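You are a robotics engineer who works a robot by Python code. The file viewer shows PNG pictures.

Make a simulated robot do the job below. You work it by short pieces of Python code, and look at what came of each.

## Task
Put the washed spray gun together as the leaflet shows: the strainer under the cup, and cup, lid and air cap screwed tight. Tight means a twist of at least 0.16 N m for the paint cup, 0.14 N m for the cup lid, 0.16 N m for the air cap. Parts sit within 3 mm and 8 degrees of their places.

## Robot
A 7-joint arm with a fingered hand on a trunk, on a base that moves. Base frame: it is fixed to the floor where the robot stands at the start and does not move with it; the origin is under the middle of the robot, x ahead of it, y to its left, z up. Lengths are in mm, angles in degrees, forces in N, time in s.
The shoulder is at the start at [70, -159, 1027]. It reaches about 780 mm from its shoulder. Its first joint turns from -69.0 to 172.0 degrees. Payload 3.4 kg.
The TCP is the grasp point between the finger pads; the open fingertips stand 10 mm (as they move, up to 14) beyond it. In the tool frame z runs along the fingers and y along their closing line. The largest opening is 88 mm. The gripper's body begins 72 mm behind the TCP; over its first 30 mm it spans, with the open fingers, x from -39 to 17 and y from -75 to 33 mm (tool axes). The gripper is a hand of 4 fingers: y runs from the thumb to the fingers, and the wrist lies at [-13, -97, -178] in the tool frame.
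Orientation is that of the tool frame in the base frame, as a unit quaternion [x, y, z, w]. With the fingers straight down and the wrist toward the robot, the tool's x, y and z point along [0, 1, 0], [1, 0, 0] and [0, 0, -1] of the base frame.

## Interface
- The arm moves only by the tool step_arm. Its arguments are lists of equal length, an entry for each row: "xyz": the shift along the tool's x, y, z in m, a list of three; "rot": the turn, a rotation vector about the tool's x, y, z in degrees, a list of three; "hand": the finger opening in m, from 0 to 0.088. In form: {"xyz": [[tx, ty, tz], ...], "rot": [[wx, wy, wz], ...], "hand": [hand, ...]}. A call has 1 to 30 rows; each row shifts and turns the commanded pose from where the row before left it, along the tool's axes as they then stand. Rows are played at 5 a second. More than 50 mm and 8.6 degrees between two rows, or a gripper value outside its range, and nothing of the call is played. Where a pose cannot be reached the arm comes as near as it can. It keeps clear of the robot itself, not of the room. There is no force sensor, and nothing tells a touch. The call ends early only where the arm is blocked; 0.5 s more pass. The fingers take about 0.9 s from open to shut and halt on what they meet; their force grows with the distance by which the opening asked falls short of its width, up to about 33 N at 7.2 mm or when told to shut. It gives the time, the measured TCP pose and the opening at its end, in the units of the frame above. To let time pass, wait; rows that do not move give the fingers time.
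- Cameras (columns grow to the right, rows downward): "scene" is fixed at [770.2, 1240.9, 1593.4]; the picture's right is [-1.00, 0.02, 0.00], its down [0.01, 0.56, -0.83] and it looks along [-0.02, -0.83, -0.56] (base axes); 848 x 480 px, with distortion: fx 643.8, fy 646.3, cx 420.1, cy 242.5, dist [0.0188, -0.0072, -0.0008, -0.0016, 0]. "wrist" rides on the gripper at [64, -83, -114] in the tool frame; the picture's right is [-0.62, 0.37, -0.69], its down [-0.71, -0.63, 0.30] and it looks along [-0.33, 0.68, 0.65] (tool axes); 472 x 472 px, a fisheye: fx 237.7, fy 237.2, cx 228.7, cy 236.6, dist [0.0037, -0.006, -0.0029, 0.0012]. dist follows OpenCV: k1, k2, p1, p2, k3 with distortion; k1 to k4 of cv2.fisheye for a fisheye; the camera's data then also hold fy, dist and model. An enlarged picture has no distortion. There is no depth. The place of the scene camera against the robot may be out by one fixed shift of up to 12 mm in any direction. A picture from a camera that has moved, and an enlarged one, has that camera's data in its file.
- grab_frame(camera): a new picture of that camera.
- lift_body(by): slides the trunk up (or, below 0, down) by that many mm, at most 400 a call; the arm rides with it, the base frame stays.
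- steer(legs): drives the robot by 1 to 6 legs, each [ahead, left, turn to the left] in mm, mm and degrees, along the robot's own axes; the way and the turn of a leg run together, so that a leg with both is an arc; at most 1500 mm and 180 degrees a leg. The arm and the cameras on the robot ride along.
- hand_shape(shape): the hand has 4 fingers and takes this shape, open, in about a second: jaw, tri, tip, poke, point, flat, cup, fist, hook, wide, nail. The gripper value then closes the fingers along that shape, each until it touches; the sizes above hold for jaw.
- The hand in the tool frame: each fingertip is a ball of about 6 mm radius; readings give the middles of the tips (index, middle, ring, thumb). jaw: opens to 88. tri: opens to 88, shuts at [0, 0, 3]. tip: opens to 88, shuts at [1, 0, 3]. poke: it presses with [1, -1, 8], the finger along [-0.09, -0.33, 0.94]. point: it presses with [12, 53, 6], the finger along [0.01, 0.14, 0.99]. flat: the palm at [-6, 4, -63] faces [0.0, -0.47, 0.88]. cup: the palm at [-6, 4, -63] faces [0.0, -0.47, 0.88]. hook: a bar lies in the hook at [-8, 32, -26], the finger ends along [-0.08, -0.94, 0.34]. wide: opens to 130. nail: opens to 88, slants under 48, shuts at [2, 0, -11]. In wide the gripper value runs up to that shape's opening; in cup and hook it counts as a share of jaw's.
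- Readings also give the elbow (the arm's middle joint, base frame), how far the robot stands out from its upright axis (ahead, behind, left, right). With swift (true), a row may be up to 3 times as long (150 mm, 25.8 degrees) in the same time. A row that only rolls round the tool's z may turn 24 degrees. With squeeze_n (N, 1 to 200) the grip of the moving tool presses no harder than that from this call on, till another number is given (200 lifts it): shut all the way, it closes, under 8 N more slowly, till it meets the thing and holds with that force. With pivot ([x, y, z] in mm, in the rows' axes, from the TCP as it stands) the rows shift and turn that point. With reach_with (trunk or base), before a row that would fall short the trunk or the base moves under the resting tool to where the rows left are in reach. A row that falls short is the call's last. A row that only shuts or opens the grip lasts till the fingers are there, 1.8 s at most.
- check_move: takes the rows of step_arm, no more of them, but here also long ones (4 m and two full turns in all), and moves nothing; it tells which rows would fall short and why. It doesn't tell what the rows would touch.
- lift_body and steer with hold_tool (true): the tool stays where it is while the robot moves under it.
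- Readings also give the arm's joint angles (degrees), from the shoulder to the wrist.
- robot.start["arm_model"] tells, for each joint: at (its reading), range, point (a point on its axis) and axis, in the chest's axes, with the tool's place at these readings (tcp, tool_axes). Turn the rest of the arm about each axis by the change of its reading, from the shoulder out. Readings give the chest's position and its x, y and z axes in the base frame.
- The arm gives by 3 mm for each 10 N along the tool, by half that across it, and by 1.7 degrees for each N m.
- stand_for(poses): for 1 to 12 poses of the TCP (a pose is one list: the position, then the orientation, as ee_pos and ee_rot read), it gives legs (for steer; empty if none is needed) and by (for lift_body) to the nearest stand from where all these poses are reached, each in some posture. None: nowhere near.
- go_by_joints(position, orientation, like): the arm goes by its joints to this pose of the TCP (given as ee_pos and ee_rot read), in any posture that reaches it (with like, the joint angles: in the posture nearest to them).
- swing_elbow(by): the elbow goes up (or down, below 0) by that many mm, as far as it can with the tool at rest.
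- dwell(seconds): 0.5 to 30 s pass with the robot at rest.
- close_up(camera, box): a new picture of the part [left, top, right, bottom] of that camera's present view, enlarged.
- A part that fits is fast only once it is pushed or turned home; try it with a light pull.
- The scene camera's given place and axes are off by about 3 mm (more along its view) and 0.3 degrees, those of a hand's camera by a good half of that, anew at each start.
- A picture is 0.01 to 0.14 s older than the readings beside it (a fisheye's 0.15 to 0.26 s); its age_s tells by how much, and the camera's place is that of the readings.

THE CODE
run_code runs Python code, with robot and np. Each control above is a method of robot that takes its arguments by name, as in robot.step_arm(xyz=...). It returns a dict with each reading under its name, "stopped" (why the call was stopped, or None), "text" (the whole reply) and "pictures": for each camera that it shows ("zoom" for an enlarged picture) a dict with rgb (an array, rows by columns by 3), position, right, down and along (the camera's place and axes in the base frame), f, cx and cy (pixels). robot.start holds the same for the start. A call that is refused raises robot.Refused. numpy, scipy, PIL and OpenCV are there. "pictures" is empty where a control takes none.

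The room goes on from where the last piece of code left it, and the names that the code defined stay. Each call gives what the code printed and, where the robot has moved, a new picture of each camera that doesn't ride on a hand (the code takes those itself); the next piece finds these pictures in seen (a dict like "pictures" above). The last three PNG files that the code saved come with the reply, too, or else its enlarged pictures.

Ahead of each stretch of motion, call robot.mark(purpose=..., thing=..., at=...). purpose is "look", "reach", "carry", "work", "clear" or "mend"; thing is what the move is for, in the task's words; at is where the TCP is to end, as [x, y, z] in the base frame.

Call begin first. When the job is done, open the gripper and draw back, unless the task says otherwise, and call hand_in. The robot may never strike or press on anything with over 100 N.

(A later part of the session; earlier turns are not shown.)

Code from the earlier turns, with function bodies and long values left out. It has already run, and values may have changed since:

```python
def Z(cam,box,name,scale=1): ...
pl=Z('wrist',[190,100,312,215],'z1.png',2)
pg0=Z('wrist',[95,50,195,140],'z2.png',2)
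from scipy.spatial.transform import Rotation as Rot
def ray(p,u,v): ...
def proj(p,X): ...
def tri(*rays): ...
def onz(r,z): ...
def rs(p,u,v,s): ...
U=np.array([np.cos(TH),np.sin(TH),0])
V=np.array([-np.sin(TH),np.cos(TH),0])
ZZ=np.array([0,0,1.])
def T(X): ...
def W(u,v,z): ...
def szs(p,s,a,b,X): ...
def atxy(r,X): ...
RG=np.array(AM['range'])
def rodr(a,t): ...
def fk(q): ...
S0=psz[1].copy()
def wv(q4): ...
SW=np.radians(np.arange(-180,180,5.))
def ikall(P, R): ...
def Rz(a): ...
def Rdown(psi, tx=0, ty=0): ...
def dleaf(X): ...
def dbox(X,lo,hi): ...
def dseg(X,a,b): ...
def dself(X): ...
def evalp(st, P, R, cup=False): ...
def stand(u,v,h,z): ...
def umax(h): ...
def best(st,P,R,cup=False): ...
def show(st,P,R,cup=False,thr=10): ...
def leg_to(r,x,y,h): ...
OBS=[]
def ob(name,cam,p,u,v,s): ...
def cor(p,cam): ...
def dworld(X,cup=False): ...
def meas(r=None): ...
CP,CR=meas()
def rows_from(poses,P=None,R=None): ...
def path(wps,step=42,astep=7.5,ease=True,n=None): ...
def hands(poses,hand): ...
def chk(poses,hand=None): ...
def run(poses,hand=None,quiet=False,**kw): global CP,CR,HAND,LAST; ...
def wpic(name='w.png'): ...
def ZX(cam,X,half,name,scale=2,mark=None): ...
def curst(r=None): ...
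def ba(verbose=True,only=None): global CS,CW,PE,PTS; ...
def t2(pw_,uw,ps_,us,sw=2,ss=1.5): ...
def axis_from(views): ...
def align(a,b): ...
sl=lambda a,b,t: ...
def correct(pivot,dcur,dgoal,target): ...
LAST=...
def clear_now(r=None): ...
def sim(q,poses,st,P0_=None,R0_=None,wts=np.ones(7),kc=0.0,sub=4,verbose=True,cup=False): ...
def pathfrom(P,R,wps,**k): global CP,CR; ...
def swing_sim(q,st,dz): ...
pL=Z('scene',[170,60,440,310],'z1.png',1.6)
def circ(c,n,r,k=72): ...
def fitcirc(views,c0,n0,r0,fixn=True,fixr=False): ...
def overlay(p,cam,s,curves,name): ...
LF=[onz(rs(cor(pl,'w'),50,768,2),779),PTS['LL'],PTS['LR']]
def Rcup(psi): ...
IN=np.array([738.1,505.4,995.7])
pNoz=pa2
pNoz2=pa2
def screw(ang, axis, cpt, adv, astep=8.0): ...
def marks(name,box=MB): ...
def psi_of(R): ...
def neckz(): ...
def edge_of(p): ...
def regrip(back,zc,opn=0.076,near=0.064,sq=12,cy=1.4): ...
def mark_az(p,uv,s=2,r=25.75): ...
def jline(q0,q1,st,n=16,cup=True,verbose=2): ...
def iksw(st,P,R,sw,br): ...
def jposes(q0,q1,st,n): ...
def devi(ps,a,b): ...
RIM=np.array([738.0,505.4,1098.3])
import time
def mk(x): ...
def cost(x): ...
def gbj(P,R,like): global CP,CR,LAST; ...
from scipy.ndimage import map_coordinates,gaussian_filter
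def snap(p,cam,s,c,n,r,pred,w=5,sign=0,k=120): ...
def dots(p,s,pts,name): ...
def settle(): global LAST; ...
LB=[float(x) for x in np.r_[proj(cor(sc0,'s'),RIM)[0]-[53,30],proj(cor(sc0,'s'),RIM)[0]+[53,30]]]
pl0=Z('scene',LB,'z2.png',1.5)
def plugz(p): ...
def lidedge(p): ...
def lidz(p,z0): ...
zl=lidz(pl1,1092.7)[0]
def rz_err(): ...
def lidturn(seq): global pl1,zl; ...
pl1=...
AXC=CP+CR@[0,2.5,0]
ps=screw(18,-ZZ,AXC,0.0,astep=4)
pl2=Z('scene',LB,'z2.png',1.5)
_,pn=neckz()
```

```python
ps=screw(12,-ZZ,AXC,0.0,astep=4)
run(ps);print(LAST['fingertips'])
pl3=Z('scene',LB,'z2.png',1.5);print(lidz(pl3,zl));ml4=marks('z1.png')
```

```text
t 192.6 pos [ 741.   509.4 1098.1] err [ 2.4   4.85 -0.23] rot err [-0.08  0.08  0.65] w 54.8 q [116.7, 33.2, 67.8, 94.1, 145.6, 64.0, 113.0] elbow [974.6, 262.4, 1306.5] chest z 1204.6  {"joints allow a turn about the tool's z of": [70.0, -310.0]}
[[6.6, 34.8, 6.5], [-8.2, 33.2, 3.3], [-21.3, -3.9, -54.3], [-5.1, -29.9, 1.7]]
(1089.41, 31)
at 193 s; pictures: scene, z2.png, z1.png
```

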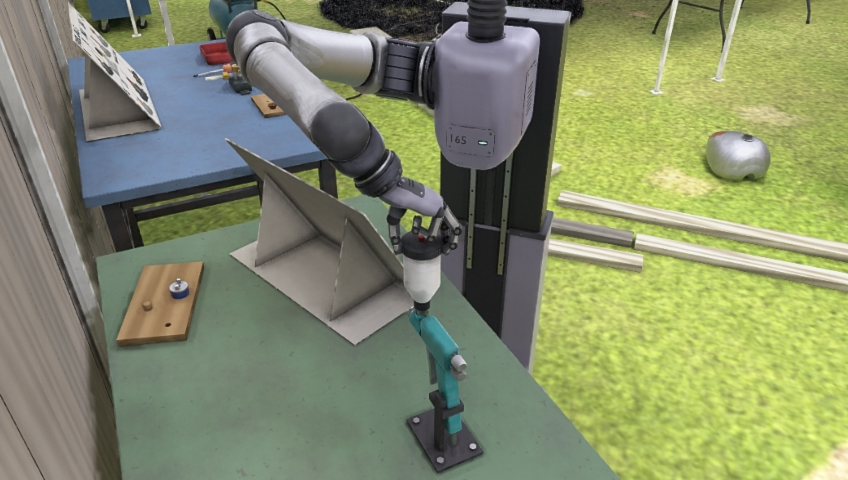

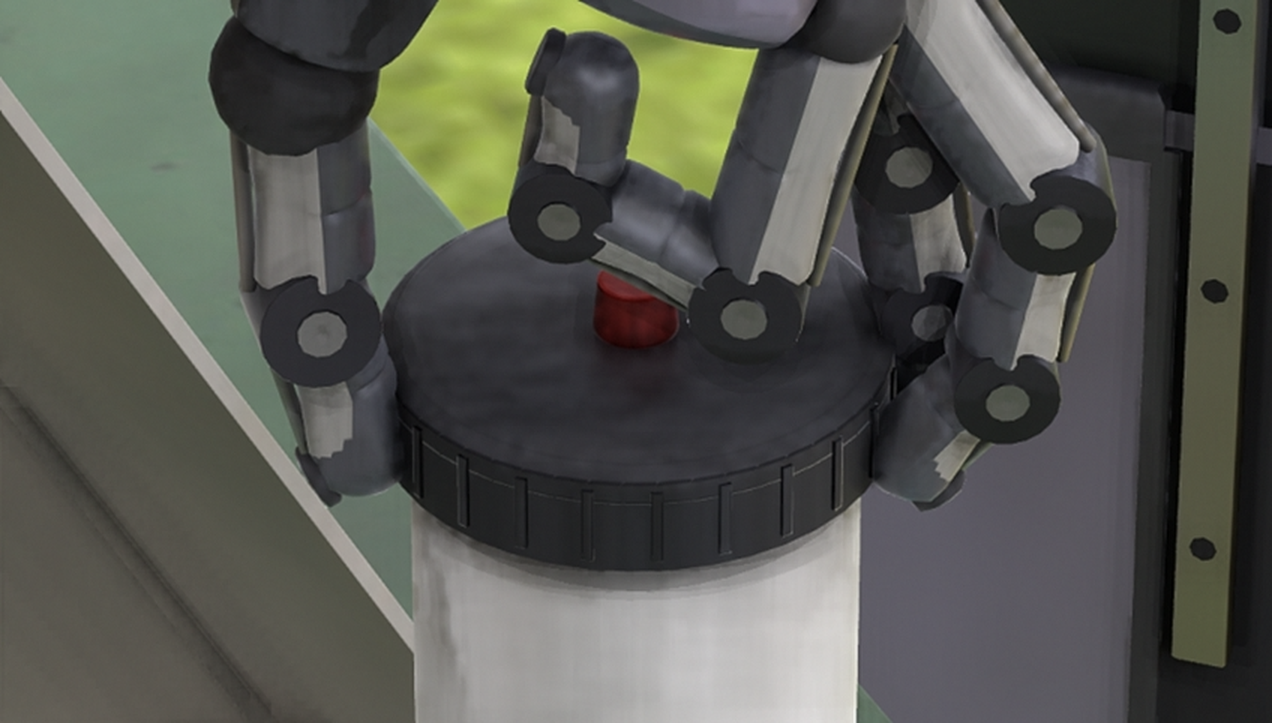

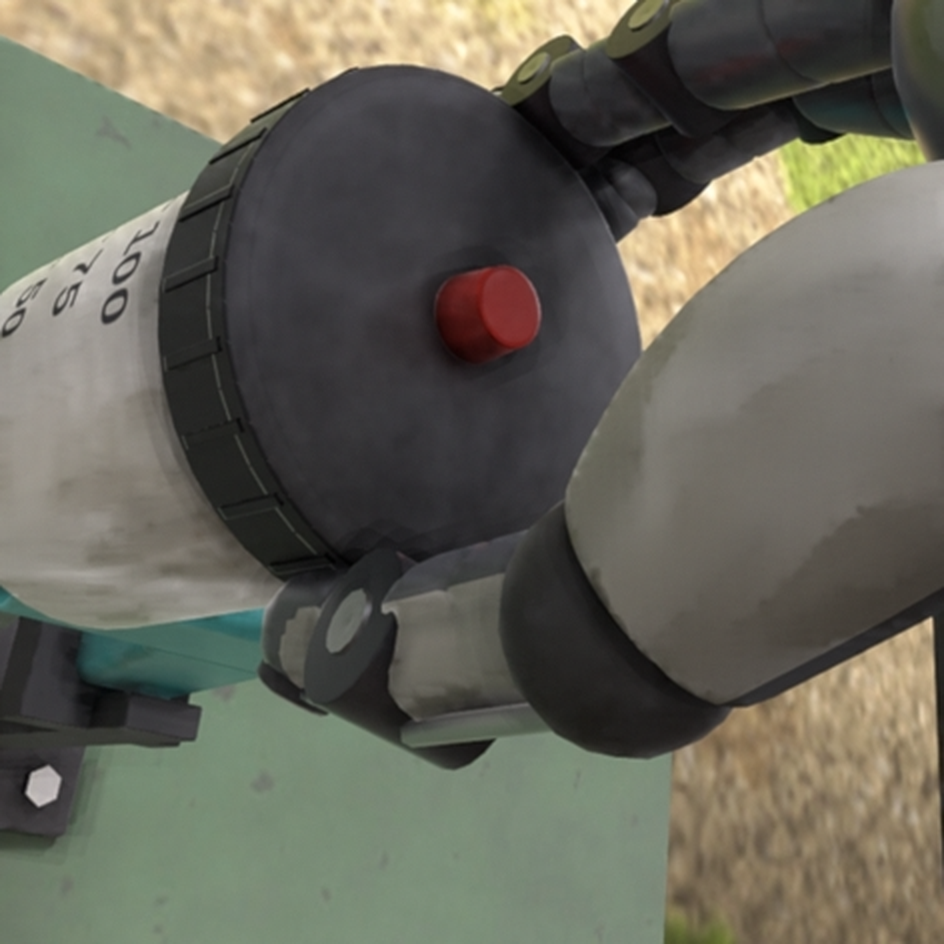

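```python
print(PTS['B1'],PTS['B2'],PTS['B3']);d=PTS['B3']-PTS['B2'];h1=np.degrees(np.arctan2(d[1],d[0]));d=PTS['B2']-PTS['B1'];h2=np.degrees(np.arctan2(d[1],d[0]));print(h1,h2-90)
GH=-65.7;NA=np.array([np.cos(np.radians(GH)),np.sin(np.radians(GH)),0]);NS=np.cross(ZZ,NA)  # NA: out of the nozzle, NS: into the table
def onplane(r,P0,n): o,d=r;return o+d*((P0-o)@n)/(d@n)
for p,uv in ((pNoz,(241,610)),(pNoz2,(147,702)),(pg0,(800,645))):
    X=onplane(rs(cor(p,'w'),*uv,2),IN,NS);print(X,(X-IN)@NA,X[2])
print(tri(rs(cor(pNoz,'w'),241,610,2),rs(cor(pg0,'w'),800,645,2)))
pnz=ZX('scene',IN+NA*15-[0,0,35],22,'z2.png',1.5)
pcap=ZX('scene',PTS['cap'],18,'z3.png',1.5)
```

```text
[663.26 603.76 788.06] [714.39 626.77 787.96] [748.87 550.16 787.87]
-65.76603757479457 -65.7763277739829
[752.57 473.35 954.67] 35.17002334457011 954.6729902371485
[752.93 472.55 954.93] 36.04314287412872 954.9304786546547
[751.21 476.36 952.92] 31.857679290973135 952.9232890039287
(array([752.75, 475.46, 951.81]), [1.35, 1.35])
at 193 s; pictures: z2.png, z3.png
```

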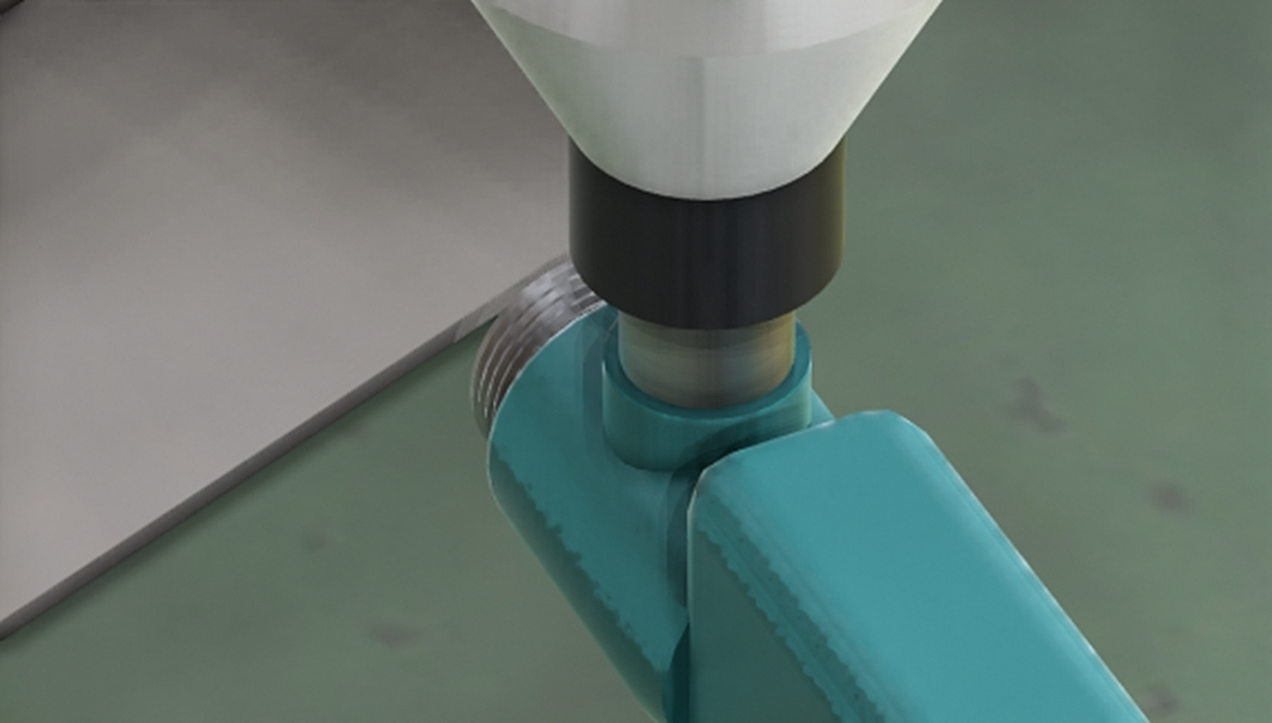

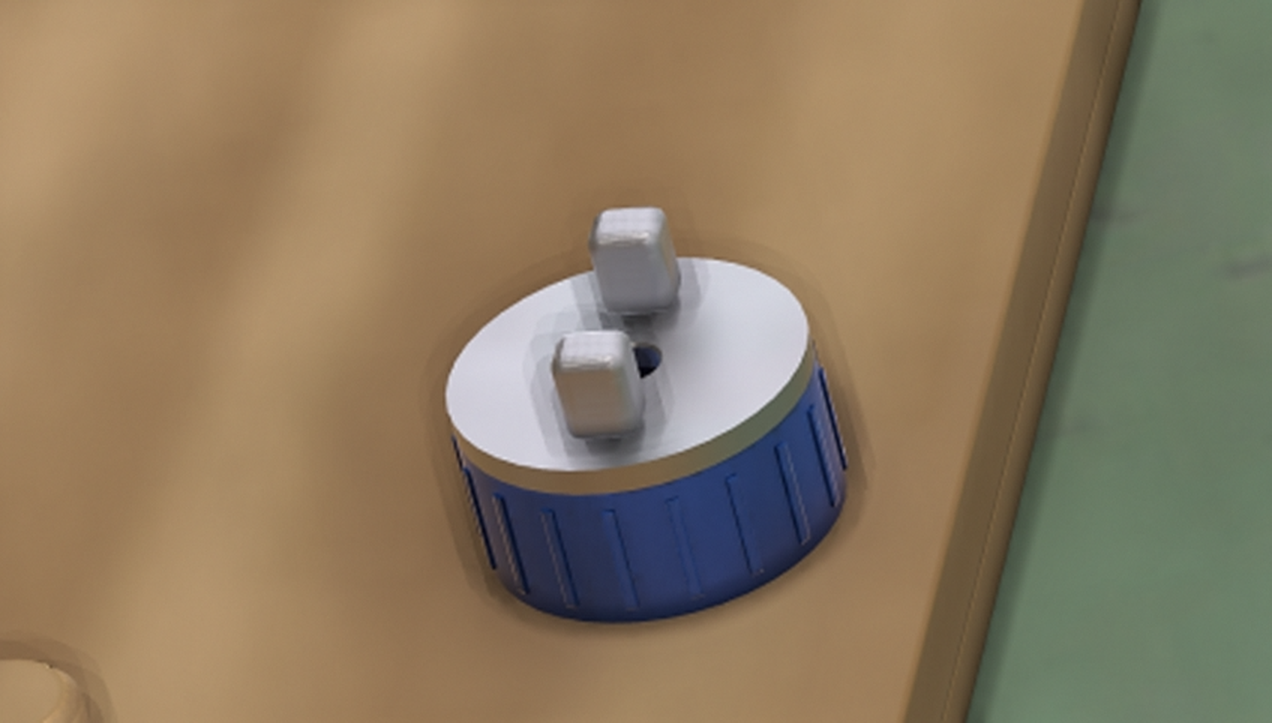

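```python
bf=fitcirc([(pNoz2,'w',2,[(160,488),(180,478),(240,497),(300,545),(350,600),(380,648)]),(pnz,'s',1.5,[(488,445),(495,410),(520,370),(555,338),(600,308)])],IN+NA*14-[0,0,41],NA,14.5)
print((bf[0]-IN)@NA,(bf[0]-IN)@NS)
tf=fitcirc([(pNoz2,'w',2,[(108,585),(120,620),(245,712),(275,719)]),(pnz,'s',1.5,[(470,392),(478,345),(505,305),(540,275),(565,262)])],IN+NA*24-[0,0,41],NA,12)
print((tf[0]-IN)@NA,(tf[0]-IN)@NS)
overlay(pNoz2,'w',2,[circ(bf[0],NA,bf[2]),circ(tf[0],NA,tf[2])],'z1.png')
overlay(pnz,'s',1.5,[circ(bf[0],NA,bf[2]),circ(tf[0],NA,tf[2])],'z2.png')
ct=fitcirc([(pcap,'s',1.5,[(446,397),(480,328),(540,288),(700,258),(780,283),(809,330),(770,405),(680,452),(560,471),(480,452)])],PTS['cap'],ZZ,17)
print(onz(rs(cor(pcap,'s'),630,364,1.5),813.9),szs(pcap,1.5,(446,397),(809,330),PTS['cap']))
```

```text
c [739.58 494.06 951.38] n [ 0.41 -0.91 -0.  ] r 23.11 rms 1.62
10.94785991013953 -3.3169511644698844
c [750.24 479.1  951.41] n [ 0.41 -0.91  0.  ] r 10.83 rms 0.36
28.961966341392014 0.24321629144125287
c [1186.55  277.11  856.46] n [-0.  0.  1.] r 16.19 rms 0.1
[1210.64  221.74  813.9 ] 33.62040798376744
at 193 s; pictures: z1.png, z2.png
```

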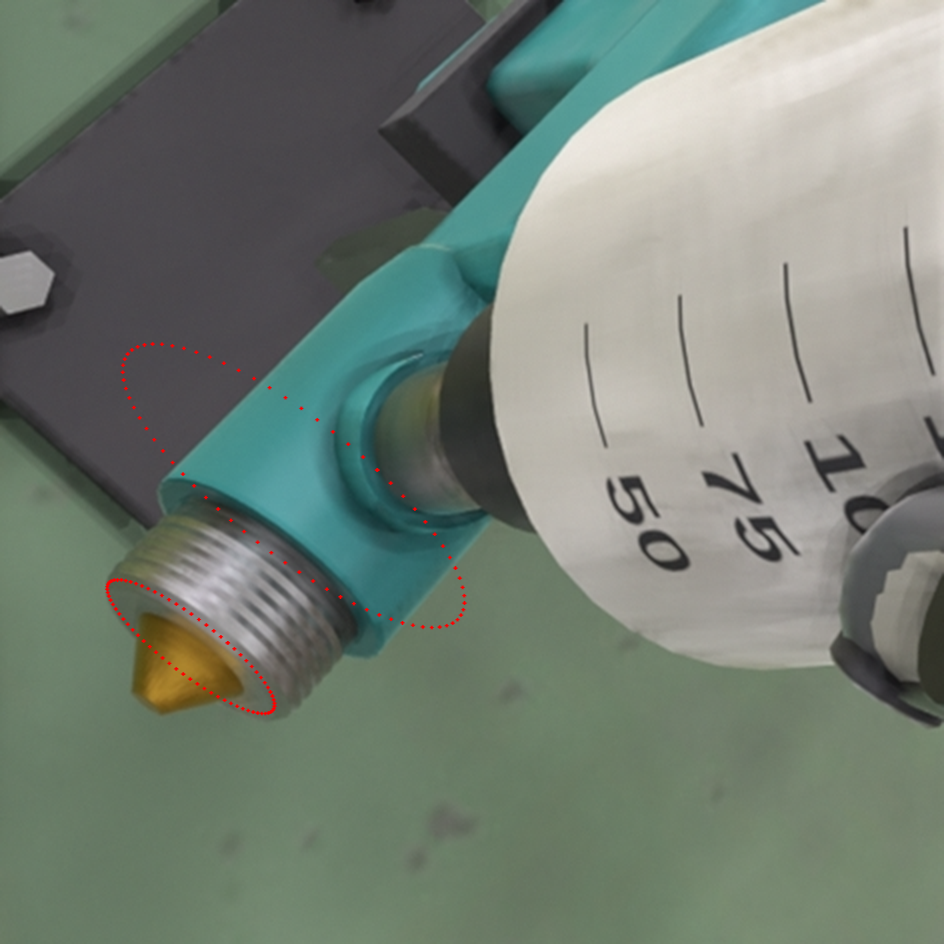

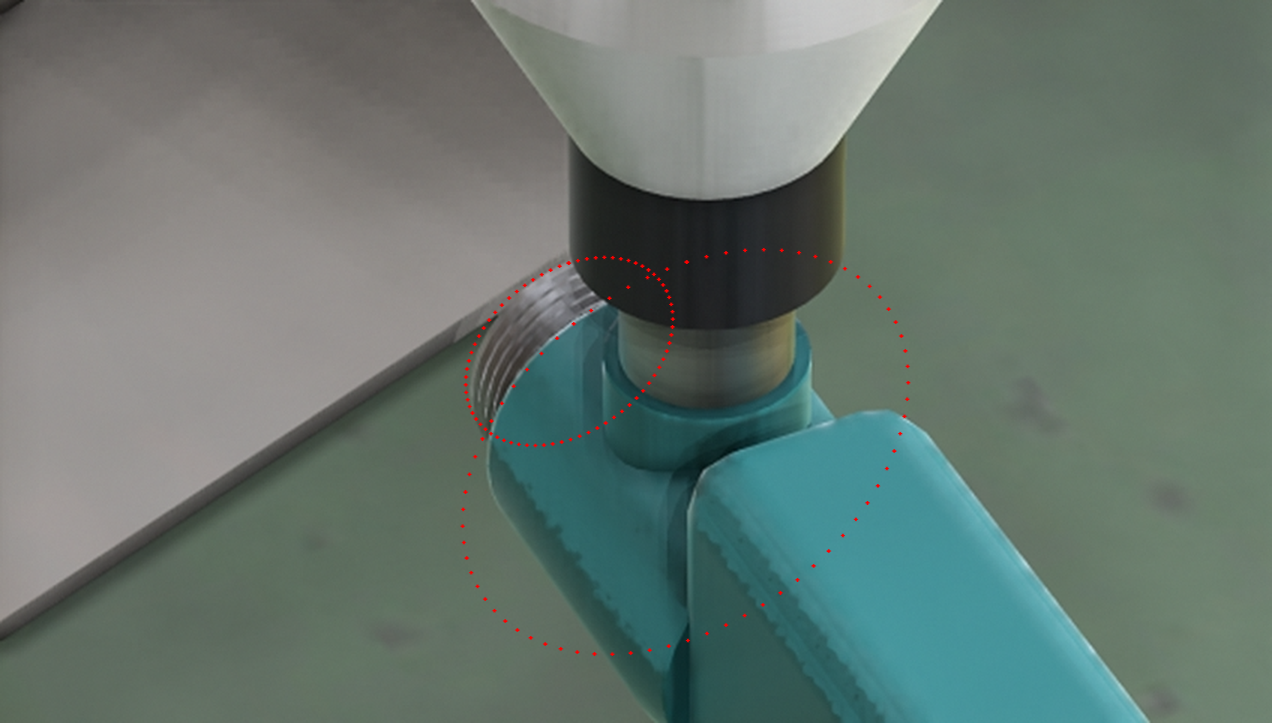

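```python
NZ=np.array([IN[0],IN[1],953.0])
SP=np.array([[-13,-97,-178,42],[-13,-76,-150,39],[-13,-52,-118,44],[-10,-15,-85,30],[-10,15,-62,27],[69,-93,-124,23],[45,-100,-145,8],[30,-68,-116,12],[0,-22,-55,16],[0,38,-38,14],[-22,30,-30,12],[0,36,-15,13],[0,-32,-15,11],[0,31,3,8],[0,-31,3,8]],float)
def dtri(X,a,b,c):
    n=np.cross(b-a,c-a);n/=np.linalg.norm(n);h=(X-a)@n;Y=X-h[...,None]*n
    ins=np.ones(X.shape[:-1],bool)
    for p,q in((a,b),(b,c),(c,a)): ins&=np.cross(q-p,Y-p)@n>=0
    return np.where(ins,np.abs(h),np.minimum(np.minimum(dseg(X,a,b),dseg(X,b,c)),dseg(X,c,a)))
ZT=777.5
rb0=onz(rs(cor(pL,'s'),757,775,1.6),ZT+3);rb1=onz(rs(cor(pL,'s'),952,676,1.6),ZT+3)
nl=np.cross(LF[0]-LF[1],LF[2]-LF[1]);nl/=np.linalg.norm(nl);rb2=onplane(rs(cor(pL,'s'),804,490,1.6),LF[1],nl);print(T(rb0),T(rb1),T(rb2),T(LF[0]),T(LF[1]))
def dleaf2(X): return np.minimum(dleaf(X),dtri(X,rb0,rb1,rb2))
def dworld(X,cup=True,gun=True):
    Xt=np.stack([X@U,X@V,X[...,2]],-1)
    d=np.minimum(dleaf2(X),1335-Xt[...,0])
    d=np.minimum(d,dbox(Xt,[683,-532,745],[1335,562,780]))
    if gun: d=np.minimum(d,dbox(Xt,[866,150,773],[897,312,988]))
    d=np.minimum(d,dseg(Xt,[881.5,152.3,1040],[881.5,152.3,1098])-31)
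    return d
def Rcap(phi,tilt=0):
    w=-np.cos(np.radians(phi))*NS+np.sin(np.radians(phi))*ZZ;z=-NA;y=-w
    return np.stack([np.cross(y,z),y,z],1)@Rot.from_euler('y',tilt,degrees=True).as_matrix()
def hclear(P,R,gun=False): return (dworld(P+SP[:,:3]@R.T,gun=gun)-SP[:,3])
for tilt in (0,15,-15,30,-30,45,-45,55,-55):
    print('%4d'%tilt,' '.join('%4d'%hclear(NZ+NA*27-Rcap(ph,tilt)[:,2]*3,Rcap(ph,tilt))[:-2].min() for ph in range(-135,230,15)))
print('    ',' '.join('%4d'%ph for ph in range(-135,230,15)))
```

```text
[ 938.97 -134.53  780.5 ] [ 785.7  -173.72  780.5 ] [ 888.85 -146.82  972.4 ] [755.93 -92.44 779.  ] [ 892.27  -39.07 1043.78]
   0   35   29   25   24   23    0  -20  -23   -7    7   12   14   12    6   -4  -17  -33  -23    0   22   34   44   43   38   35
  15   26   26   23   23   21   17   20   -1  -14   -3   13   25   30   14    2    6    4  -13  -19   -3   17   34   33   28   26
 -15   13   19   26    7  -15  -21   -6    9   16   18   16   10    0  -14  -27  -24   -2   20   38   47   54   50   29   17   13
  30   17   21   21   23   10   -3   -9   -5    7   12   23   42   43   32   18    2   -1   12   10    6   17   31   23   18   17
 -30   -2    7   11   -3    2   20   28   35   34   30   23   11   -5  -11    1   21   32   38   45   53   55   26    6   -3   -2
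  45    9   14   19   21    1  -21  -34  -36  -26   -6   23   55   47   39   32   27   15    4   13   26   22   17   14    9    9
 -45  -21  -12    6   21   19   19   23   27   34   36   33   18   18   24   24   27   32   39   47   55   40   11   -8  -20  -21
  55    4   10   17   20   -2  -30  -42  -42  -42  -24    5   44   47   39   32   26   22   22   18   11    8    6    3    4    4
 -55  -37  -23    0   20   17   17   17   20   23   25   16   -2    6   22   22   26   32   39   47   56   20   -9  -30  -39  -37
     -135 -120 -105  -90  -75  -60  -45  -30  -15    0   15   30   45   60   75   90  105  120  135  150  165  180  195  210  225
at 193 s; pictures: none, as the robot has not moved
```

```python
def evalp2(st,P,R):
    Rb=Rz(st[2]);o=np.array([st[0],st[1],st[3]])
    r=ikall(Rb.T@(P-o),Rb.T@R)
    if r is None: return None
    q,E,mg,Wp=r
    ts=np.array([.6,.8,1.]);tf=np.array([.15,.3,.45,.6,.75,.88]);rad=np.array([45,45,50,40,36,35,34,33,33])
    pts=np.concatenate([S0+ts[None,:,None]*(E-S0)[:,None],E[:,None]+tf[None,:,None]*(Wp-E)[:,None]],1)
    cs=(dself(pts)-rad).min(1);cw=(dworld(pts@Rb.T+o)-rad).min(1)
    hs=(dself((P+SP[:,:3]@R.T-o)@Rb)-SP[:,3]).min()
    return q,np.minimum(np.minimum(np.minimum(mg*3,cs-15),cw),hs-15)
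def cap_pose(ph,tilt,ax=27): R=Rcap(ph,tilt);return NZ+NA*ax-R[:,2]*3,R
PH=np.arange(-90,181,15)
def arc(st,tilt,thr=22):
    # longest run of phi with a connected feasible set (posture branch 0/1)
    prev=None;best=(0,0,0)
    for i,ph in enumerate(PH):
        r=evalp2(st,*cap_pose(ph,tilt))
        if r is None: prev=None;continue
        q,sc=r;q=q.reshape(-1,7);ok=np.where(sc.ravel()>thr)[0];q=q[ok]
        if len(ok)==0: prev=None;continue
        L=np.zeros(len(ok))
        if prev is not None:
            d=np.abs(q[:,None]-prev[0][None]).max(2);L=np.where(d<28,prev[1][None]+15,0).max(1)
        prev=(q,L);k=L.argmax()
        if L[k]>best[0]: best=(int(L[k]),int(ph-L[k]),int(ph))
    return best
t0=time.time();out=[];cs_=curst()
for z in (1205,1150): print('here',z,arc((cs_[0],cs_[1],cs_[2],z),-45),arc((cs_[0],cs_[1],cs_[2],z),-30))
for h in (20,45,70):
  for u in (380,480,570):
    for v in (-260,-165,-60):
      for z in (1000,1100,1205):
        if u>umax(h)-10: continue
        out.append((arc(stand(u,v,h,z),-45),h,u,v,z))
out.sort(reverse=True);print(time.time()-t0)
for o in out[:25]: print(o)
```

```text
here 1205 (135, 45, 180) (120, 60, 180)
here 1150 (135, 45, 180) (105, 75, 180)
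6.561722040176392
((210, -75, 135), 45, 480, -165, 1205)
((210, -90, 120), 20, 480, -60, 1205)
((195, -90, 105), 45, 380, -60, 1205)
((180, -30, 150), 45, 570, -260, 1100)
((180, -45, 135), 70, 480, -260, 1205)
((180, -75, 105), 45, 480, -260, 1205)
((180, -90, 90), 45, 380, -165, 1205)
((180, -90, 90), 20, 480, -165, 1205)
((180, -90, 90), 20, 380, -60, 1205)
((180, -90, 90), 20, 380, -60, 1100)
((165, -30, 135), 45, 570, -260, 1205)
((165, -45, 120), 70, 480, -260, 1100)
((165, -75, 90), 70, 380, -260, 1205)
((165, -75, 90), 70, 380, -260, 1100)
((165, -75, 90), 45, 380, -165, 1100)
((165, -90, 75), 70, 380, -165, 1205)
((165, -90, 75), 45, 380, -260, 1205)
((165, -90, 75), 45, 380, -260, 1100)
((165, -90, 75), 20, 380, -60, 1000)
((165, -90, 75), 20, 380, -165, 1205)
((150, -30, 120), 45, 570, -260, 1000)
((150, -75, 75), 20, 480, -165, 1100)
((150, -90, 60), 45, 380, -260, 1000)
((150, -90, 60), 20, 380, -165, 1100)
((150, -90, 60), 20, 380, -165, 1000)
at 193 s; pictures: none, as the robot has not moved
```

```python
PH=np.arange(-120,300,10)
def arc(st,tilt,thr=22,hthr=16,full=False):
    prev=None;best=(0,0,0);s=''
    for i,ph in enumerate(PH):
        P_,R_=cap_pose(ph,tilt)
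        r=evalp2(st,P_,R_) if hclear(P_,R_)[:-2].min()>hthr else None
        if r is None: prev=None;s+=' ';continue
        q,sc=r;q=q.reshape(-1,7);ok=np.where(sc.ravel()>thr)[0];q=q[ok]
        if len(ok)==0: prev=None;s+='.';continue
        L=np.zeros(len(ok));s+='#'
        if prev is not None:
            d=np.abs(q[:,None]-prev[0][None]).max(2);L=np.where(d<20,prev[1][None]+10,0).max(1)
        prev=(q,L);k=L.argmax()
        if L[k]>best[0]: best=(int(L[k]),int(ph-L[k]),int(ph))
    return (best,s) if full else best
for nm,s_ in (('here',(cs_[0],cs_[1],cs_[2],1205)),('back',stand(480,-165,44.5,1205)),('back/left',stand(500,-110,44.5,1205)),('left',stand(575,-60,44.5,1205))):
    for tilt in (0,-15,-30,-38,-42,-46,-50): print(nm,tilt,arc(s_,tilt,full=True))
```

```text
here 0 ((100, 150, 250), '##....                     ###########....')
here -15 ((90, 120, 210), '...        ###          ##########  ...   ')
here -30 ((90, 90, 180), '      ######...      ##########           ')
here -38 ((110, 70, 180), '    .######....    ############         .#')
here -42 ((110, 60, 170), '  ..#######.....  ############        ..##')
here -46 ((140, 30, 170), '   .######.....###############         .##')
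here -50 ((120, 50, 170), '   .######.....  #############         .##')
back 0 ((0, 0, 0), '......                     ...............')
back -15 ((20, -10, 10), '...        ###          ..........  ...   ')
back -30 ((80, -60, 20), '      #########      ######....           ')
back -38 ((90, -70, 20), '    .##########    #######.....         .#')
back -42 ((110, -80, 30), '  ..############  ########....        ..##')
back -46 ((210, -80, 130), '   .######################....         .##')
back -50 ((110, -90, 20), '   ############  #########....         ###')
back/left 0 ((20, 160, 180), '......                     .###...........')
back/left -15 ((30, 130, 160), '...        ###          .####.....  ...   ')
back/left -30 ((70, 90, 160), '      #####....      ########..           ')
back/left -38 ((90, 70, 160), '    .#####.....    ##########..         .#')
back/left -42 ((90, 60, 150), '  ..######.....#  ##########..        ..##')
back/left -46 ((120, 30, 150), '   .######.....#############..         .##')
back/left -50 ((90, 50, 140), '   .######.....  ##########...         .##')
left 0 ((100, 150, 250), '##....                     ###########....')
left -15 ((90, 120, 210), '...        .            ##########  ...   ')
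left -30 ((90, 90, 180), '      ###.           ##########           ')
left -38 ((100, 80, 180), '    .###.          .###########         .#')
left -42 ((100, 70, 170), '  ...###.         .###########        ...#')
left -46 ((100, 70, 170), '   .####.         .###########         .##')
left -50 ((100, 70, 170), '   .####.         .###########         .##')
at 193 s; pictures: none, as the robot has not moved
```

```python
paOld=[o[2] for o in OBS if o[0]=='cup' and o[1]=='w'][0]
pLc=ZX('scene',PTS['LL'],20,'z1.png',1.5)
print(tri(rs(cor(paOld,'w'),90,106,2),rs(cor(pl,'w'),384,148,2),rs(cor(pL,'s'),861,473,1.6)),PTS['LL'])
def Rcap(phi,tilt=0,tx=0):
    w=-np.cos(np.radians(phi))*NS+np.sin(np.radians(phi))*ZZ;z=-NA;y=-w
    return np.stack([np.cross(y,z),y,z],1)@Rot.from_euler('YX',[tilt,tx],degrees=True).as_matrix()
def Rcap(phi,tilt=0,tx=0):
    w=-np.cos(np.radians(phi))*NS+np.sin(np.radians(phi))*ZZ;z=-NA;y=-w
    return np.stack([np.cross(y,z),y,z],1)@Rot.from_euler('XY',[tx,tilt],degrees=True).as_matrix()
for tx in (0,-4,-8):
  for tilt in (-38,-42,-46,-50):
    H=[hclear(NZ+NA*27-Rcap(ph,tilt,tx)[:,2]*3,Rcap(ph,tilt,tx))[:-2] for ph in range(-90,175,15)]
    print(tx,tilt,' '.join('%3d:%-2d'%(h.min(),h.argmin()) for h in H))
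print('      ',' '.join('%4d  '%ph for ph in range(-90,175,15)))
```

```text
(array([ 827.23,  336.47, 1043.55]), [0.36, 0.57, 0.89]) [ 827.55  335.91 1043.78]
0 -38  12:0   20:11  21:11  25:11  32:11  39:9   38:2   30:2   15:1    3:1    6:1   22:1   27:12  32:12  38:12  46:12  54:12  46:5 
0 -42  22:11  19:11  20:11  24:11  30:9   37:9   39:4   33:2   20:1   11:1   17:1   24:12  27:12  32:12  39:12  46:12  54:12  42:5 
0 -46  21:11  18:11  19:11  23:9   27:9   33:4   35:4   31:5   16:5   20:1   24:12  24:12  26:12  32:12  39:12  47:12  55:12  39:0 
0 -50  21:11  18:11  18:11  20:9   24:9   28:4   31:4   24:5    7:5   14:5   23:12  23:12  26:12  32:12  39:12  47:12  55:12  30:0 
-4 -38  19:0   22:11  23:11  27:11  34:11  41:9   44:4   36:2   25:1   12:1   12:1   23:12  25:12  30:12  37:12  45:12  53:12  47:5 
-4 -42  24:0   21:11  22:11  26:11  32:9   38:4   39:4   35:8   19:5   19:1   22:1   22:12  25:12  30:12  37:12  45:12  53:12  43:5 
-4 -46  24:11  21:11  21:11  25:11  29:9   34:4   35:4   28:5   10:5   15:5   22:12  22:12  25:12  30:12  37:12  46:12  54:12  40:5 
-4 -50  23:11  20:11  20:11  23:9   26:9   30:4   31:4   21:5    2:5    9:5   21:12  21:12  24:12  30:12  38:12  46:12  54:12  32:0 
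-8 -38  13:0   25:11  26:11  29:11  35:11  42:9   43:8   37:8   22:5   22:1   20:1   21:12  23:12  28:12  35:12  43:12  52:12  47:5 
-8 -42  15:0   24:11  25:11  28:11  34:9   39:4   39:8   33:5   14:5   16:5   21:12  20:12  23:12  28:12  36:12  44:12  52:12  43:5 
-8 -46  16:0   23:11  23:11  27:11  31:9   35:4   35:8   25:5    5:5   10:5   20:12  20:12  23:12  28:12  36:12  44:12  53:12  40:5 
-8 -50  17:0   22:11  22:11  26:11  28:9   31:4   31:4   18:5   -2:5    4:5   19:12  19:12  23:12  29:12  36:12  45:12  53:12  34:0 
        -90    -75    -60    -45    -30    -15      0     15     30     45     60     75     90    105    120    135    150    165
at 193 s; pictures: z1.png
```

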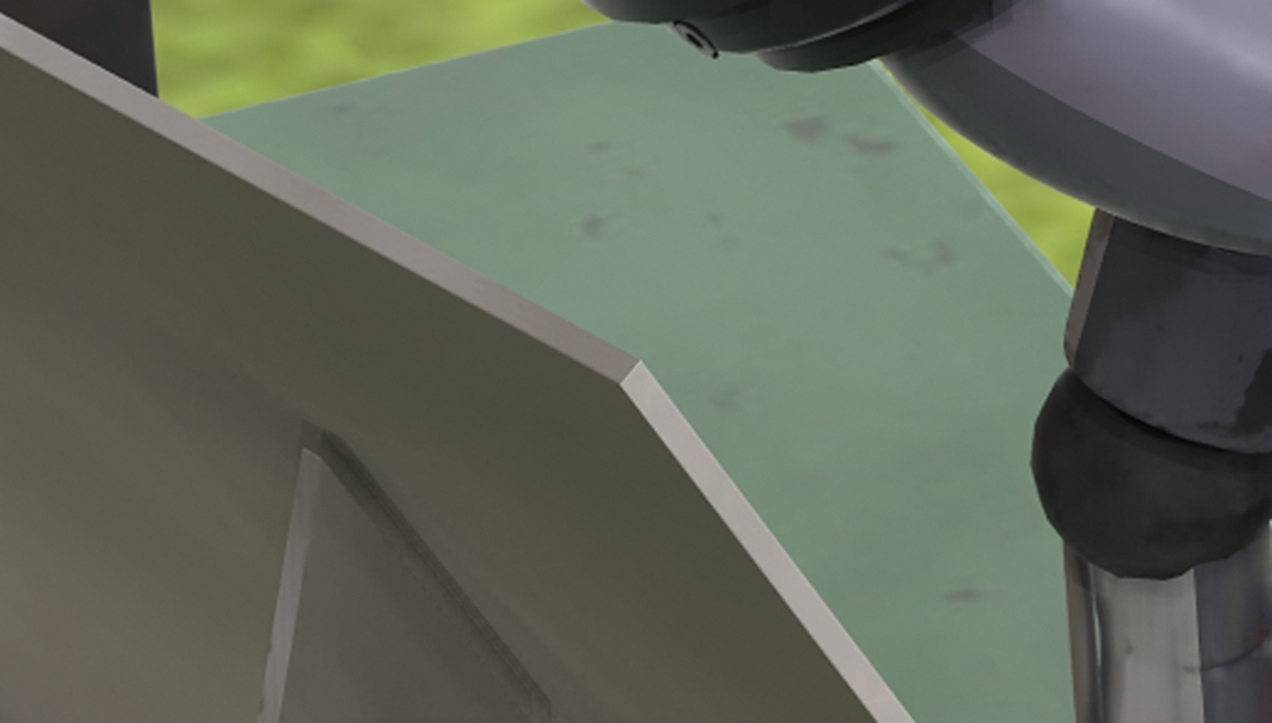

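```python
P,R=meas()
def draw_sp(name,half=110):
    P,R=meas();p=ZX('scene',P+R@[0,-40,-90],half,name,1.5);c=cor(p,'s');cur=[]
    for s_ in SP:
        X=P+R@s_[:3];cur.append(circ(X,X-c['position'],s_[3],40))
    overlay(p,'s',1.5,cur,name)
draw_sp('z1.png')
TI,TX=-44,-2
def cap_pose(ph,tilt=None,ax=27): R=Rcap(ph,TI if tilt is None else tilt,TX);return NZ+NA*ax-R[:,2]*3,R
PH=np.arange(-100,170,10);out=[]
for h in (30,44.5):
  for u in (440,470,500):
    for v in (-190,-165,-135,-105):
        out.append((arc(stand(u,v,h,1205),TI,thr=30,hthr=10),h,u,v))
out.sort(reverse=True)
for o in out[:10]: print(o)
```

```text
((210, -80, 130), 30, 500, -135)
((200, -80, 120), 44.5, 470, -165)
((200, -80, 120), 44.5, 440, -135)
((200, -80, 120), 30, 470, -105)
((200, -80, 120), 30, 470, -135)
((190, -70, 120), 44.5, 470, -190)
((190, -80, 110), 44.5, 440, -165)
((190, -80, 110), 44.5, 440, -190)
((190, -80, 110), 30, 470, -165)
((190, -80, 110), 30, 440, -105)
at 193 s; pictures: z1.png
```

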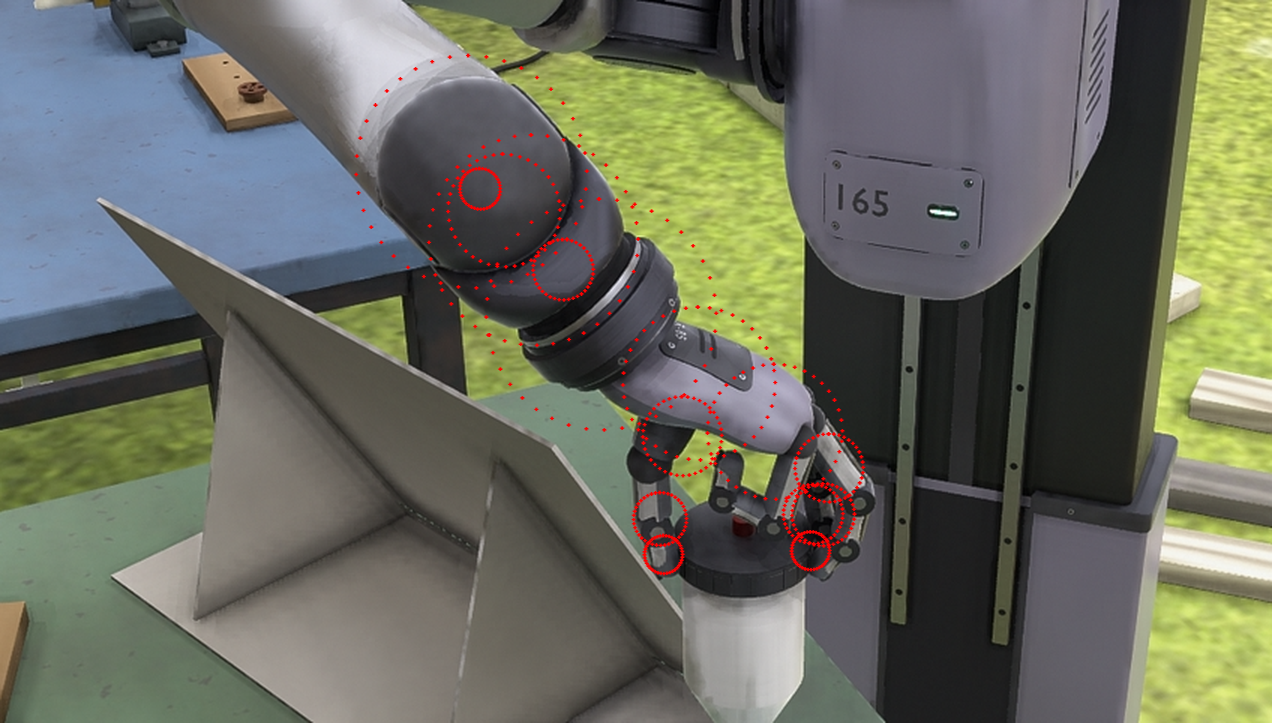

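```python
TI,TX=-43,-2
def armclear(q,st):
    Rb=Rz(st[2]);o=np.array([st[0],st[1],st[3]]);p,Rr,psj,_=fk(q);ts=np.array([.6,.8,1.]);tf=np.array([.15,.3,.45,.6,.75,.88]);rad=np.array([45,45,50,40,36,35,34,33,33])
    pts=np.vstack([psj[1]+ts[:,None]*(psj[3]-psj[1]),psj[3]+tf[:,None]*(psj[5]-psj[3])])
    return (dworld(pts@Rb.T+o)-rad).min(),min((dself(pts)-rad).min(),(dself(p+SP[:,:3]@Rr.T)-SP[:,3]).min()),np.minimum(q-RG[:,0],RG[:,1]-q).min()
for stn in ((470,-165),(455,-150)):
  st2=stand(*stn,44.5,1204);ph0=-78;strokes=[cap_pose(ph) for ph in np.arange(ph0,126,8)]
  q,sc=evalp2(st2,*cap_pose(ph0));rs_=[]
  for b in range(4):
    for k in np.where(sc[b]>15)[0][::2]:
        o=sim(q[b,k],strokes,st2,sub=2,verbose=0);c=np.array([armclear(a[0],st2) for a in o])
        print(stn,b,round(np.degrees(SW[k])),q[b,k].round(),'->',o[-1][0].round(),c.min(0).round(),c.argmin(0),round(max(a[4] for a in o),1))
```

```text
(470, -165) 0 110 [ 30.  41.  98. 100.  93. -86. 130.] -> [  14.  -23.  147.  112.  164. -115.   56.] [ 16. -18.   0.] [ 0 25  9] 240.8
(470, -165) 0 120 [ 20.  39. 110. 100.  87. -78. 130.] -> [  14.  -23.  147.  112.  164. -115.   56.] [ 20. -18.   0.] [ 0 25  9] 240.8
(470, -165) 0 130 [ 11.  36. 122. 100.  80. -71. 131.] -> [  14.  -23.  147.  112.  164. -115.   56.] [ 24. -18.   0.] [ 0 25  9] 240.8
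(470, -165) 0 140 [  3.  31. 132. 100.  72. -63. 133.] -> [  14.  -23.  147.  112.  164. -115.   56.] [ 30. -18.   0.] [ 0 25  9] 240.8
(470, -165) 0 150 [ -3.  25. 141. 100.  64. -56. 136.] -> [  14.  -23.  147.  112.  164. -115.   56.] [ 34. -18.   0.] [ 0 25  9] 240.8
(470, -165) 1 110 [ 30.  41.  98. 100. -87.  86. -50.] -> [ 34.  38. 144.  67. 125.  87. -71.] [-30.  96.   3.] [22  7 25] 0.0
(470, -165) 1 120 [ 20.  39. 110. 100. -93.  78. -50.] -> [ 33.  37. 147.  67. 123.  89. -70.] [-31.  93.   0.] [22  8 25] 0.0
(470, -165) 1 130 [  11.   36.  122.  100. -100.   71.  -49.] -> [ 33.  37. 147.  67. 123.  89. -70.] [-31.  89.   0.] [22  8 25] 0.0
(470, -165) 1 140 [   3.   31.  132.  100. -108.   63.  -47.] -> [ 33.  37. 147.  67. 123.  89. -70.] [-31.  86.   0.] [22  8 25] 0.0
(470, -165) 1 150 [  -3.   25.  141.  100. -116.   56.  -44.] -> [ 33.  37. 147.  67. 123.  89. -70.] [-31.  82.   0.] [22  3 10] 0.0
(455, -150) 0 75 [  61.   39.   57.  101.  115. -108.  138.] -> [  14.  -23.  147.  113.  164. -115.   53.] [ 17. -18.   0.] [ 0 25  9] 256.6
(455, -150) 0 85 [  52.   43.   69.  101.  107. -101.  135.] -> [  14.  -23.  147.  113.  164. -115.   53.] [ 16. -18.   0.] [ 0 25  8] 256.6
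(455, -150) 0 95 [ 41.  44.  83. 101. 101. -94. 133.] -> [  14.  -23.  147.  113.  164. -115.   53.] [ 17. -18.   0.] [ 0 25  8] 256.6
(455, -150) 0 105 [ 30.  44.  97. 101.  94. -86. 132.] -> [  14.  -23.  147.  113.  164. -115.   53.] [ 19. -18.   0.] [ 0 25  9] 256.6
(455, -150) 0 115 [ 20.  43. 110. 101.  87. -79. 132.] -> [  14.  -23.  147.  113.  164. -115.   53.] [ 22. -18.   0.] [ 0 25  9] 256.6
(455, -150) 0 125 [ 11.  39. 123. 101.  81. -71. 133.] -> [  14.  -23.  147.  113.  164. -115.   53.] [ 27. -18.   0.] [ 0 25  9] 256.6
(455, -150) 0 135 [  3.  34. 133. 101.  74. -64. 135.] -> [  14.  -23.  147.  113.  164. -115.   53.] [ 32. -18.   0.] [ 0 25  9] 256.6
(455, -150) 1 75 [ 61.  39.  57. 101. -65. 108. -42.] -> [ 57.  50.  99.  65. 157.  79. -86.] [-16. 103.   7.] [25  7  0] 0.0
(455, -150) 1 85 [ 52.  43.  69. 101. -73. 101. -45.] -> [ 51.  48. 111.  65. 149.  81. -83.] [-21. 103.  14.] [24  7  9] 0.0
(455, -150) 1 95 [ 41.  44.  83. 101. -79.  94. -47.] -> [ 44.  46. 125.  65. 140.  84. -78.] [-27. 103.  14.] [24  7  9] 0.0
(455, -150) 1 105 [ 30.  44.  97. 101. -86.  86. -48.] -> [ 37.  42. 139.  65. 130.  88. -74.] [-33. 103.   8.] [23  7 25] 0.0
(455, -150) 1 115 [ 20.  43. 110. 101. -93.  79. -48.] -> [ 34.  39. 146.  65. 125.  91. -72.] [-33. 100.   1.] [23  7 25] 0.0
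(455, -150) 1 125 [ 11.  39. 123. 101. -99.  71. -47.] -> [ 34.  38. 147.  65. 124.  91. -72.] [-33.  97.   0.] [23  7 25] 0.0
(455, -150) 1 135 [   3.   34.  133.  101. -106.   64.  -45.] -> [ 34.  38. 147.  65. 124.  91. -72.] [-33.  94.   0.] [23  7 25] 0.0
at 193 s; pictures: none, as the robot has not moved
```

```python
def minnorm_range(st2,qm,phm,lo=-82,hi=150,thr=18):
    lim=[]
    for rng_ in (np.arange(phm,lo,-10),np.arange(phm,hi,10)):
        q=qm;last=phm
        for ph in rng_[1:]:
            a=sim(q,[cap_pose(ph)],st2,sub=2,verbose=0)[0];q=a[0];c=armclear(q,st2)
            if a[4]>1 or c[0]<thr or c[1]<35 or c[2]<9: break
            last=ph
        lim.append(int(last))
    return lim
t0=time.time();out=[]
for h in (25,44.5,60):
  for u in (400,460,520):
    for v in (-230,-165,-100):
      for z in (1204,1110):
        st2=stand(u,v,h,z);r=evalp2(st2,*cap_pose(30))
        if r is None: continue
        q,sc=r
        for b in (0,1):
            for k in np.where(sc[b]>20)[0][::5]:
                l=minnorm_range(st2,q[b,k],30);out.append((l[1]-l[0],l,h,u,v,z,b,round(np.degrees(SW[k])),q[b,k].round()))
out.sort(key=lambda a:-a[0]);print(time.time()-t0)
for o in out[:24]: print(o)
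```

```text
22.663429498672485
(170, [-40, 130], 60, 460, -230, 1204, 1, 40, array([134.,  44.,  11., 120.,  30.,  27.,  20.]))
(170, [-30, 140], 60, 520, -230, 1204, 1, 50, array([128.,  47.,  23., 128.,  32.,  41.,  18.]))
(160, [-80, 80], 25, 400, -165, 1204, 1, 75, array([ 92.,  32.,  69.,  95.,  65.,  36., -47.]))
(160, [-80, 80], 25, 400, -100, 1204, 1, 65, array([104.,  40.,  54., 106.,  64.,  28., -43.]))
(160, [-40, 120], 25, 460, -100, 1204, 1, 40, array([123.,  23.,  31., 118.,  28.,  20.,  14.]))
(160, [-80, 80], 25, 460, -100, 1204, 1, 90, array([ 78.,  48.,  84., 118.,  50.,  50., -43.]))
(160, [-20, 140], 25, 520, -100, 1204, 1, 45, array([121.,  23.,  36., 128.,  27.,  32.,  18.]))
(160, [-60, 100], 44.5, 400, -230, 1204, 1, 30, array([122.,  23.,  20.,  99.,  43.,  11.,  12.]))
(160, [-80, 80], 44.5, 400, -230, 1204, 1, 80, array([ 88.,  50.,  74.,  99.,  58.,  42., -41.]))
(160, [-50, 110], 44.5, 400, -165, 1204, 1, 45, array([125.,  42.,  24., 110.,  45.,  18.,  -7.]))
(160, [-40, 120], 44.5, 400, -100, 1204, 1, 40, array([136.,  47.,   8., 119.,  24.,  14.,  10.]))
(160, [-80, 80], 44.5, 400, -100, 1204, 1, 90, array([ 53.,  76., 111., 119.,  56.,  46., -56.]))
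(160, [-30, 130], 44.5, 460, -165, 1204, 1, 55, array([120.,  47.,  33., 121.,  39.,  32.,  -3.]))
(160, [-20, 140], 44.5, 520, -165, 1204, 1, 60, array([116.,  46.,  39., 130.,  34.,  44.,   5.]))
(160, [-50, 110], 60, 400, -230, 1204, 1, 35, array([134.,  44.,   6., 109.,  32.,  15.,  16.]))
(160, [-80, 80], 60, 400, -230, 1204, 1, 85, array([ 72.,  75.,  92., 109.,  54.,  46., -42.]))
(160, [-40, 120], 60, 400, -165, 1204, 1, 50, array([149.,  63.,  -3., 119.,  41.,  21., -10.]))
(160, [-70, 90], 60, 460, -230, 1204, 1, 90, array([ 60.,  73., 103., 120.,  44.,  55., -32.]))
(160, [-40, 120], 60, 460, -230, 1110, 1, 35, array([155.,  37.,   4., 123.,  61.,  19.,  -2.]))
(150, [-70, 80], 25, 400, -165, 1204, 1, 50, array([110.,  21.,  44.,  95.,  70.,  20., -33.]))
(150, [-80, 70], 25, 400, -100, 1204, 1, 90, array([ 77.,  47.,  87., 106.,  60.,  45., -58.]))
(150, [-80, 70], 25, 400, -100, 1110, 1, 70, array([113.,  45.,  61., 109.,  82.,  38., -55.]))
(150, [-50, 100], 25, 460, -100, 1204, 1, 65, array([106.,  40.,  52., 118.,  48.,  34., -23.]))
(150, [-60, 90], 44.5, 400, -230, 1204, 1, 55, array([111.,  39.,  42.,  99.,  61.,  26., -25.]))
at 193 s; pictures: none, as the robot has not moved
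```

```python
st2=stand(450,-165,44.5,1204)
def stroke_tab(st2,qm,phm,lo,hi):
    qs={phm:np.array(qm)}
    for rng_ in (np.arange(phm,lo-1,-10),np.arange(phm,hi+1,10)):
        q=qm
        for ph in rng_[1:]: q=sim(q,[cap_pose(ph)],st2,verbose=0)[0][0];qs[int(ph)]=q
    for ph in sorted(qs): print(ph,qs[ph].round(),np.round(armclear(qs[ph],st2)),hclear(*cap_pose(ph))[:-2].min().round())
    return qs
q,sc=evalp2(st2,*cap_pose(30));k=np.abs(np.degrees(SW)-55).argmin();QS=stroke_tab(st2,q[1,k],30,-60,140)
```

```text
-60 [ 83.  27.  37. 110. -30. 115. -20.] [46. 95.  0.] 21.0
-50 [ 94.  19.  27. 115. -10. 114.  -2.] [68. 79.  1.] 24.0
-40 [ 98.  23.  30. 119.  -7. 106.   1.] [75. 88.  9.] 27.0
-30 [101.  28.  32. 123.  -3.  97.   3.] [80. 97. 18.] 30.0
-20 [104.  33.  34. 126.   1.  87.   4.] [ 84. 107.  18.] 35.0
-10 [108.  38.  35. 127.   6.  77.   5.] [ 83. 116.  17.] 37.0
0 [111.  42.  36. 127.  12.  65.   4.] [ 78. 125.  17.] 39.0
10 [114.  46.  37. 126.  19.  54.   3.] [ 69. 132.  18.] 36.0
20 [117.  48.  36. 123.  29.  43.  -1.] [ 62. 137.  21.] 29.0
30 [120.  48.  33. 119.  41.  31.  -6.] [ 57. 137.  25.] 20.0
40 [125.  44.  25. 115.  59.  17. -13.] [ 54. 129.  29.] 19.0
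50 [132.  13.  -0. 110.  84. -20. -12.] [60. 64. 34.] 18.0
60 [128.   9.  -5. 104.  72. -34.   7.] [56. 56. 32.] 22.0
70 [124.   9.  -8.  97.  66. -46.  18.] [55. 56. 32.] 23.0
80 [120.  10.  -9.  90.  63. -56.  26.] [56. 61. 33.] 24.0
90 [114.  12.  -8.  83.  60. -66.  34.] [60. 68. 35.] 26.0
100 [109.  14.  -7.  76.  59. -75.  41.] [56. 73. 37.] 29.0
110 [103.  15.  -5.  69.  59. -84.  47.] [47. 78. 31.] 34.0
120 [ 97.  17.  -3.  62.  60. -92.  54.] [36. 81. 23.] 38.0
130 [ 90.  18.   1.  55.  62. -99.  61.] [15. 82. 16.] 44.0
140 [  84.   18.    4.   48.   65. -106.   69.] [-1. 82.  9.] 49.0
at 193 s; pictures: none, as the robot has not moved
```

```python
def minnorm_range(st2,qm,phm,lo=-82,hi=150,thr=22,mx=13):
    lim=[];worst=0
    for rng_ in (np.arange(phm,lo,-10),np.arange(phm,hi,10)):
        q=qm;last=phm
        for ph in rng_[1:]:
            a=sim(q,[cap_pose(ph)],st2,sub=3,verbose=0)[0];dq=np.abs(a[0]-q).max();q=a[0];c=armclear(q,st2)
            if a[4]>1 or c[0]<thr or c[1]<40 or c[2]<10 or dq>mx: break
            last=ph;worst=max(worst,dq)
        lim.append(int(last))
    return lim,round(worst,1)
t0=time.time();out=[]
for h in (30,44.5,55):
  for u in (370,410,450,490):
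    for v in (-220,-165,-110):
        st2=stand(u,v,h,1204);r=evalp2(st2,*cap_pose(30))
        if r is None: continue
        q,sc=r
        for b in (0,1):
            for k in np.where(sc[b]>20)[0][::2]:
                l,w=minnorm_range(st2,q[b,k],30,mx=15);out.append((l[1]-l[0],l,w,h,u,v,b,round(np.degrees(SW[k])),q[b,k].round()))
out.sort(key=lambda a:(-a[0],a[2]));print(time.time()-t0)
for o in out[:20]: print(o)
```

```text
30.376214027404785
(170, [-30, 140], np.float64(14.5), 55, 490, -220, 1, 40, array([130.,  37.,  18., 123.,  29.,  31.,  24.]))
(160, [-20, 140], np.float64(13.0), 44.5, 490, -165, 1, 35, array([130.,  29.,  19., 126.,  20.,  28.,  33.]))
(160, [-50, 110], np.float64(13.3), 55, 410, -220, 1, 30, array([132.,  35.,   8., 110.,  22.,  15.,  31.]))
(160, [-30, 130], np.float64(13.5), 55, 450, -165, 1, 30, array([140.,  38.,   0., 126.,   7.,  23.,  42.]))
(160, [-40, 120], np.float64(13.6), 55, 410, -165, 1, 35, array([139.,  45.,   1., 118.,  17.,  17.,  26.]))
(160, [-40, 120], np.float64(13.9), 55, 450, -220, 1, 35, array([132.,  36.,  13., 117.,  27.,  23.,  26.]))
(160, [-30, 130], np.float64(14.1), 55, 450, -165, 1, 40, array([139.,  47.,   5., 126.,  22.,  25.,  21.]))
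(160, [-40, 120], np.float64(14.8), 44.5, 410, -110, 1, 40, array([135.,  45.,  10., 119.,  24.,  16.,  12.]))
(150, [-10, 140], np.float64(12.2), 55, 490, -220, 1, 30, array([133.,  29.,  12., 123.,  20.,  27.,  40.]))
(150, [-60, 90], np.float64(12.7), 55, 370, -220, 1, 25, array([130.,  33.,   4., 102.,   5.,   7.,  48.]))
(150, [-40, 110], np.float64(13.3), 55, 410, -165, 1, 25, array([139.,  36.,  -4., 118.,  -6.,  16.,  56.]))
(150, [-50, 100], np.float64(13.7), 44.5, 370, -165, 1, 30, array([128.,  32.,  12., 104.,  19.,   7.,  27.]))
(150, [-50, 100], np.float64(13.9), 55, 370, -165, 1, 25, array([138.,  38.,  -4., 110., -18.,   9.,  65.]))
(150, [-50, 100], np.float64(14.0), 44.5, 370, -110, 1, 35, array([134.,  42.,   7., 111.,  19.,   8.,  18.]))
(150, [-40, 110], np.float64(14.5), 44.5, 410, -165, 1, 35, array([129.,  34.,  16., 112.,  27.,  15.,  19.]))
(150, [-80, 70], np.float64(14.9), 44.5, 410, -220, 1, 95, array([ 69.,  53.,  98., 103.,  52.,  52., -48.]))
(140, [-20, 120], np.float64(13.0), 44.5, 450, -165, 1, 30, array([131.,  28.,  14., 119.,  14.,  20.,  39.]))
(140, [-80, 60], np.float64(13.5), 30, 410, -220, 1, 105, array([ 67.,  30., 102.,  90.,  52.,  56., -57.]))
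(140, [-80, 60], np.float64(13.5), 30, 450, -220, 1, 100, array([ 71.,  31.,  95.,  98.,  49.,  56., -46.]))
(140, [-80, 60], np.float64(13.6), 30, 370, -220, 1, 115, array([ 61.,  26., 114.,  81.,  53.,  58., -71.]))
at 193 s; pictures: none, as the robot has not moved
```

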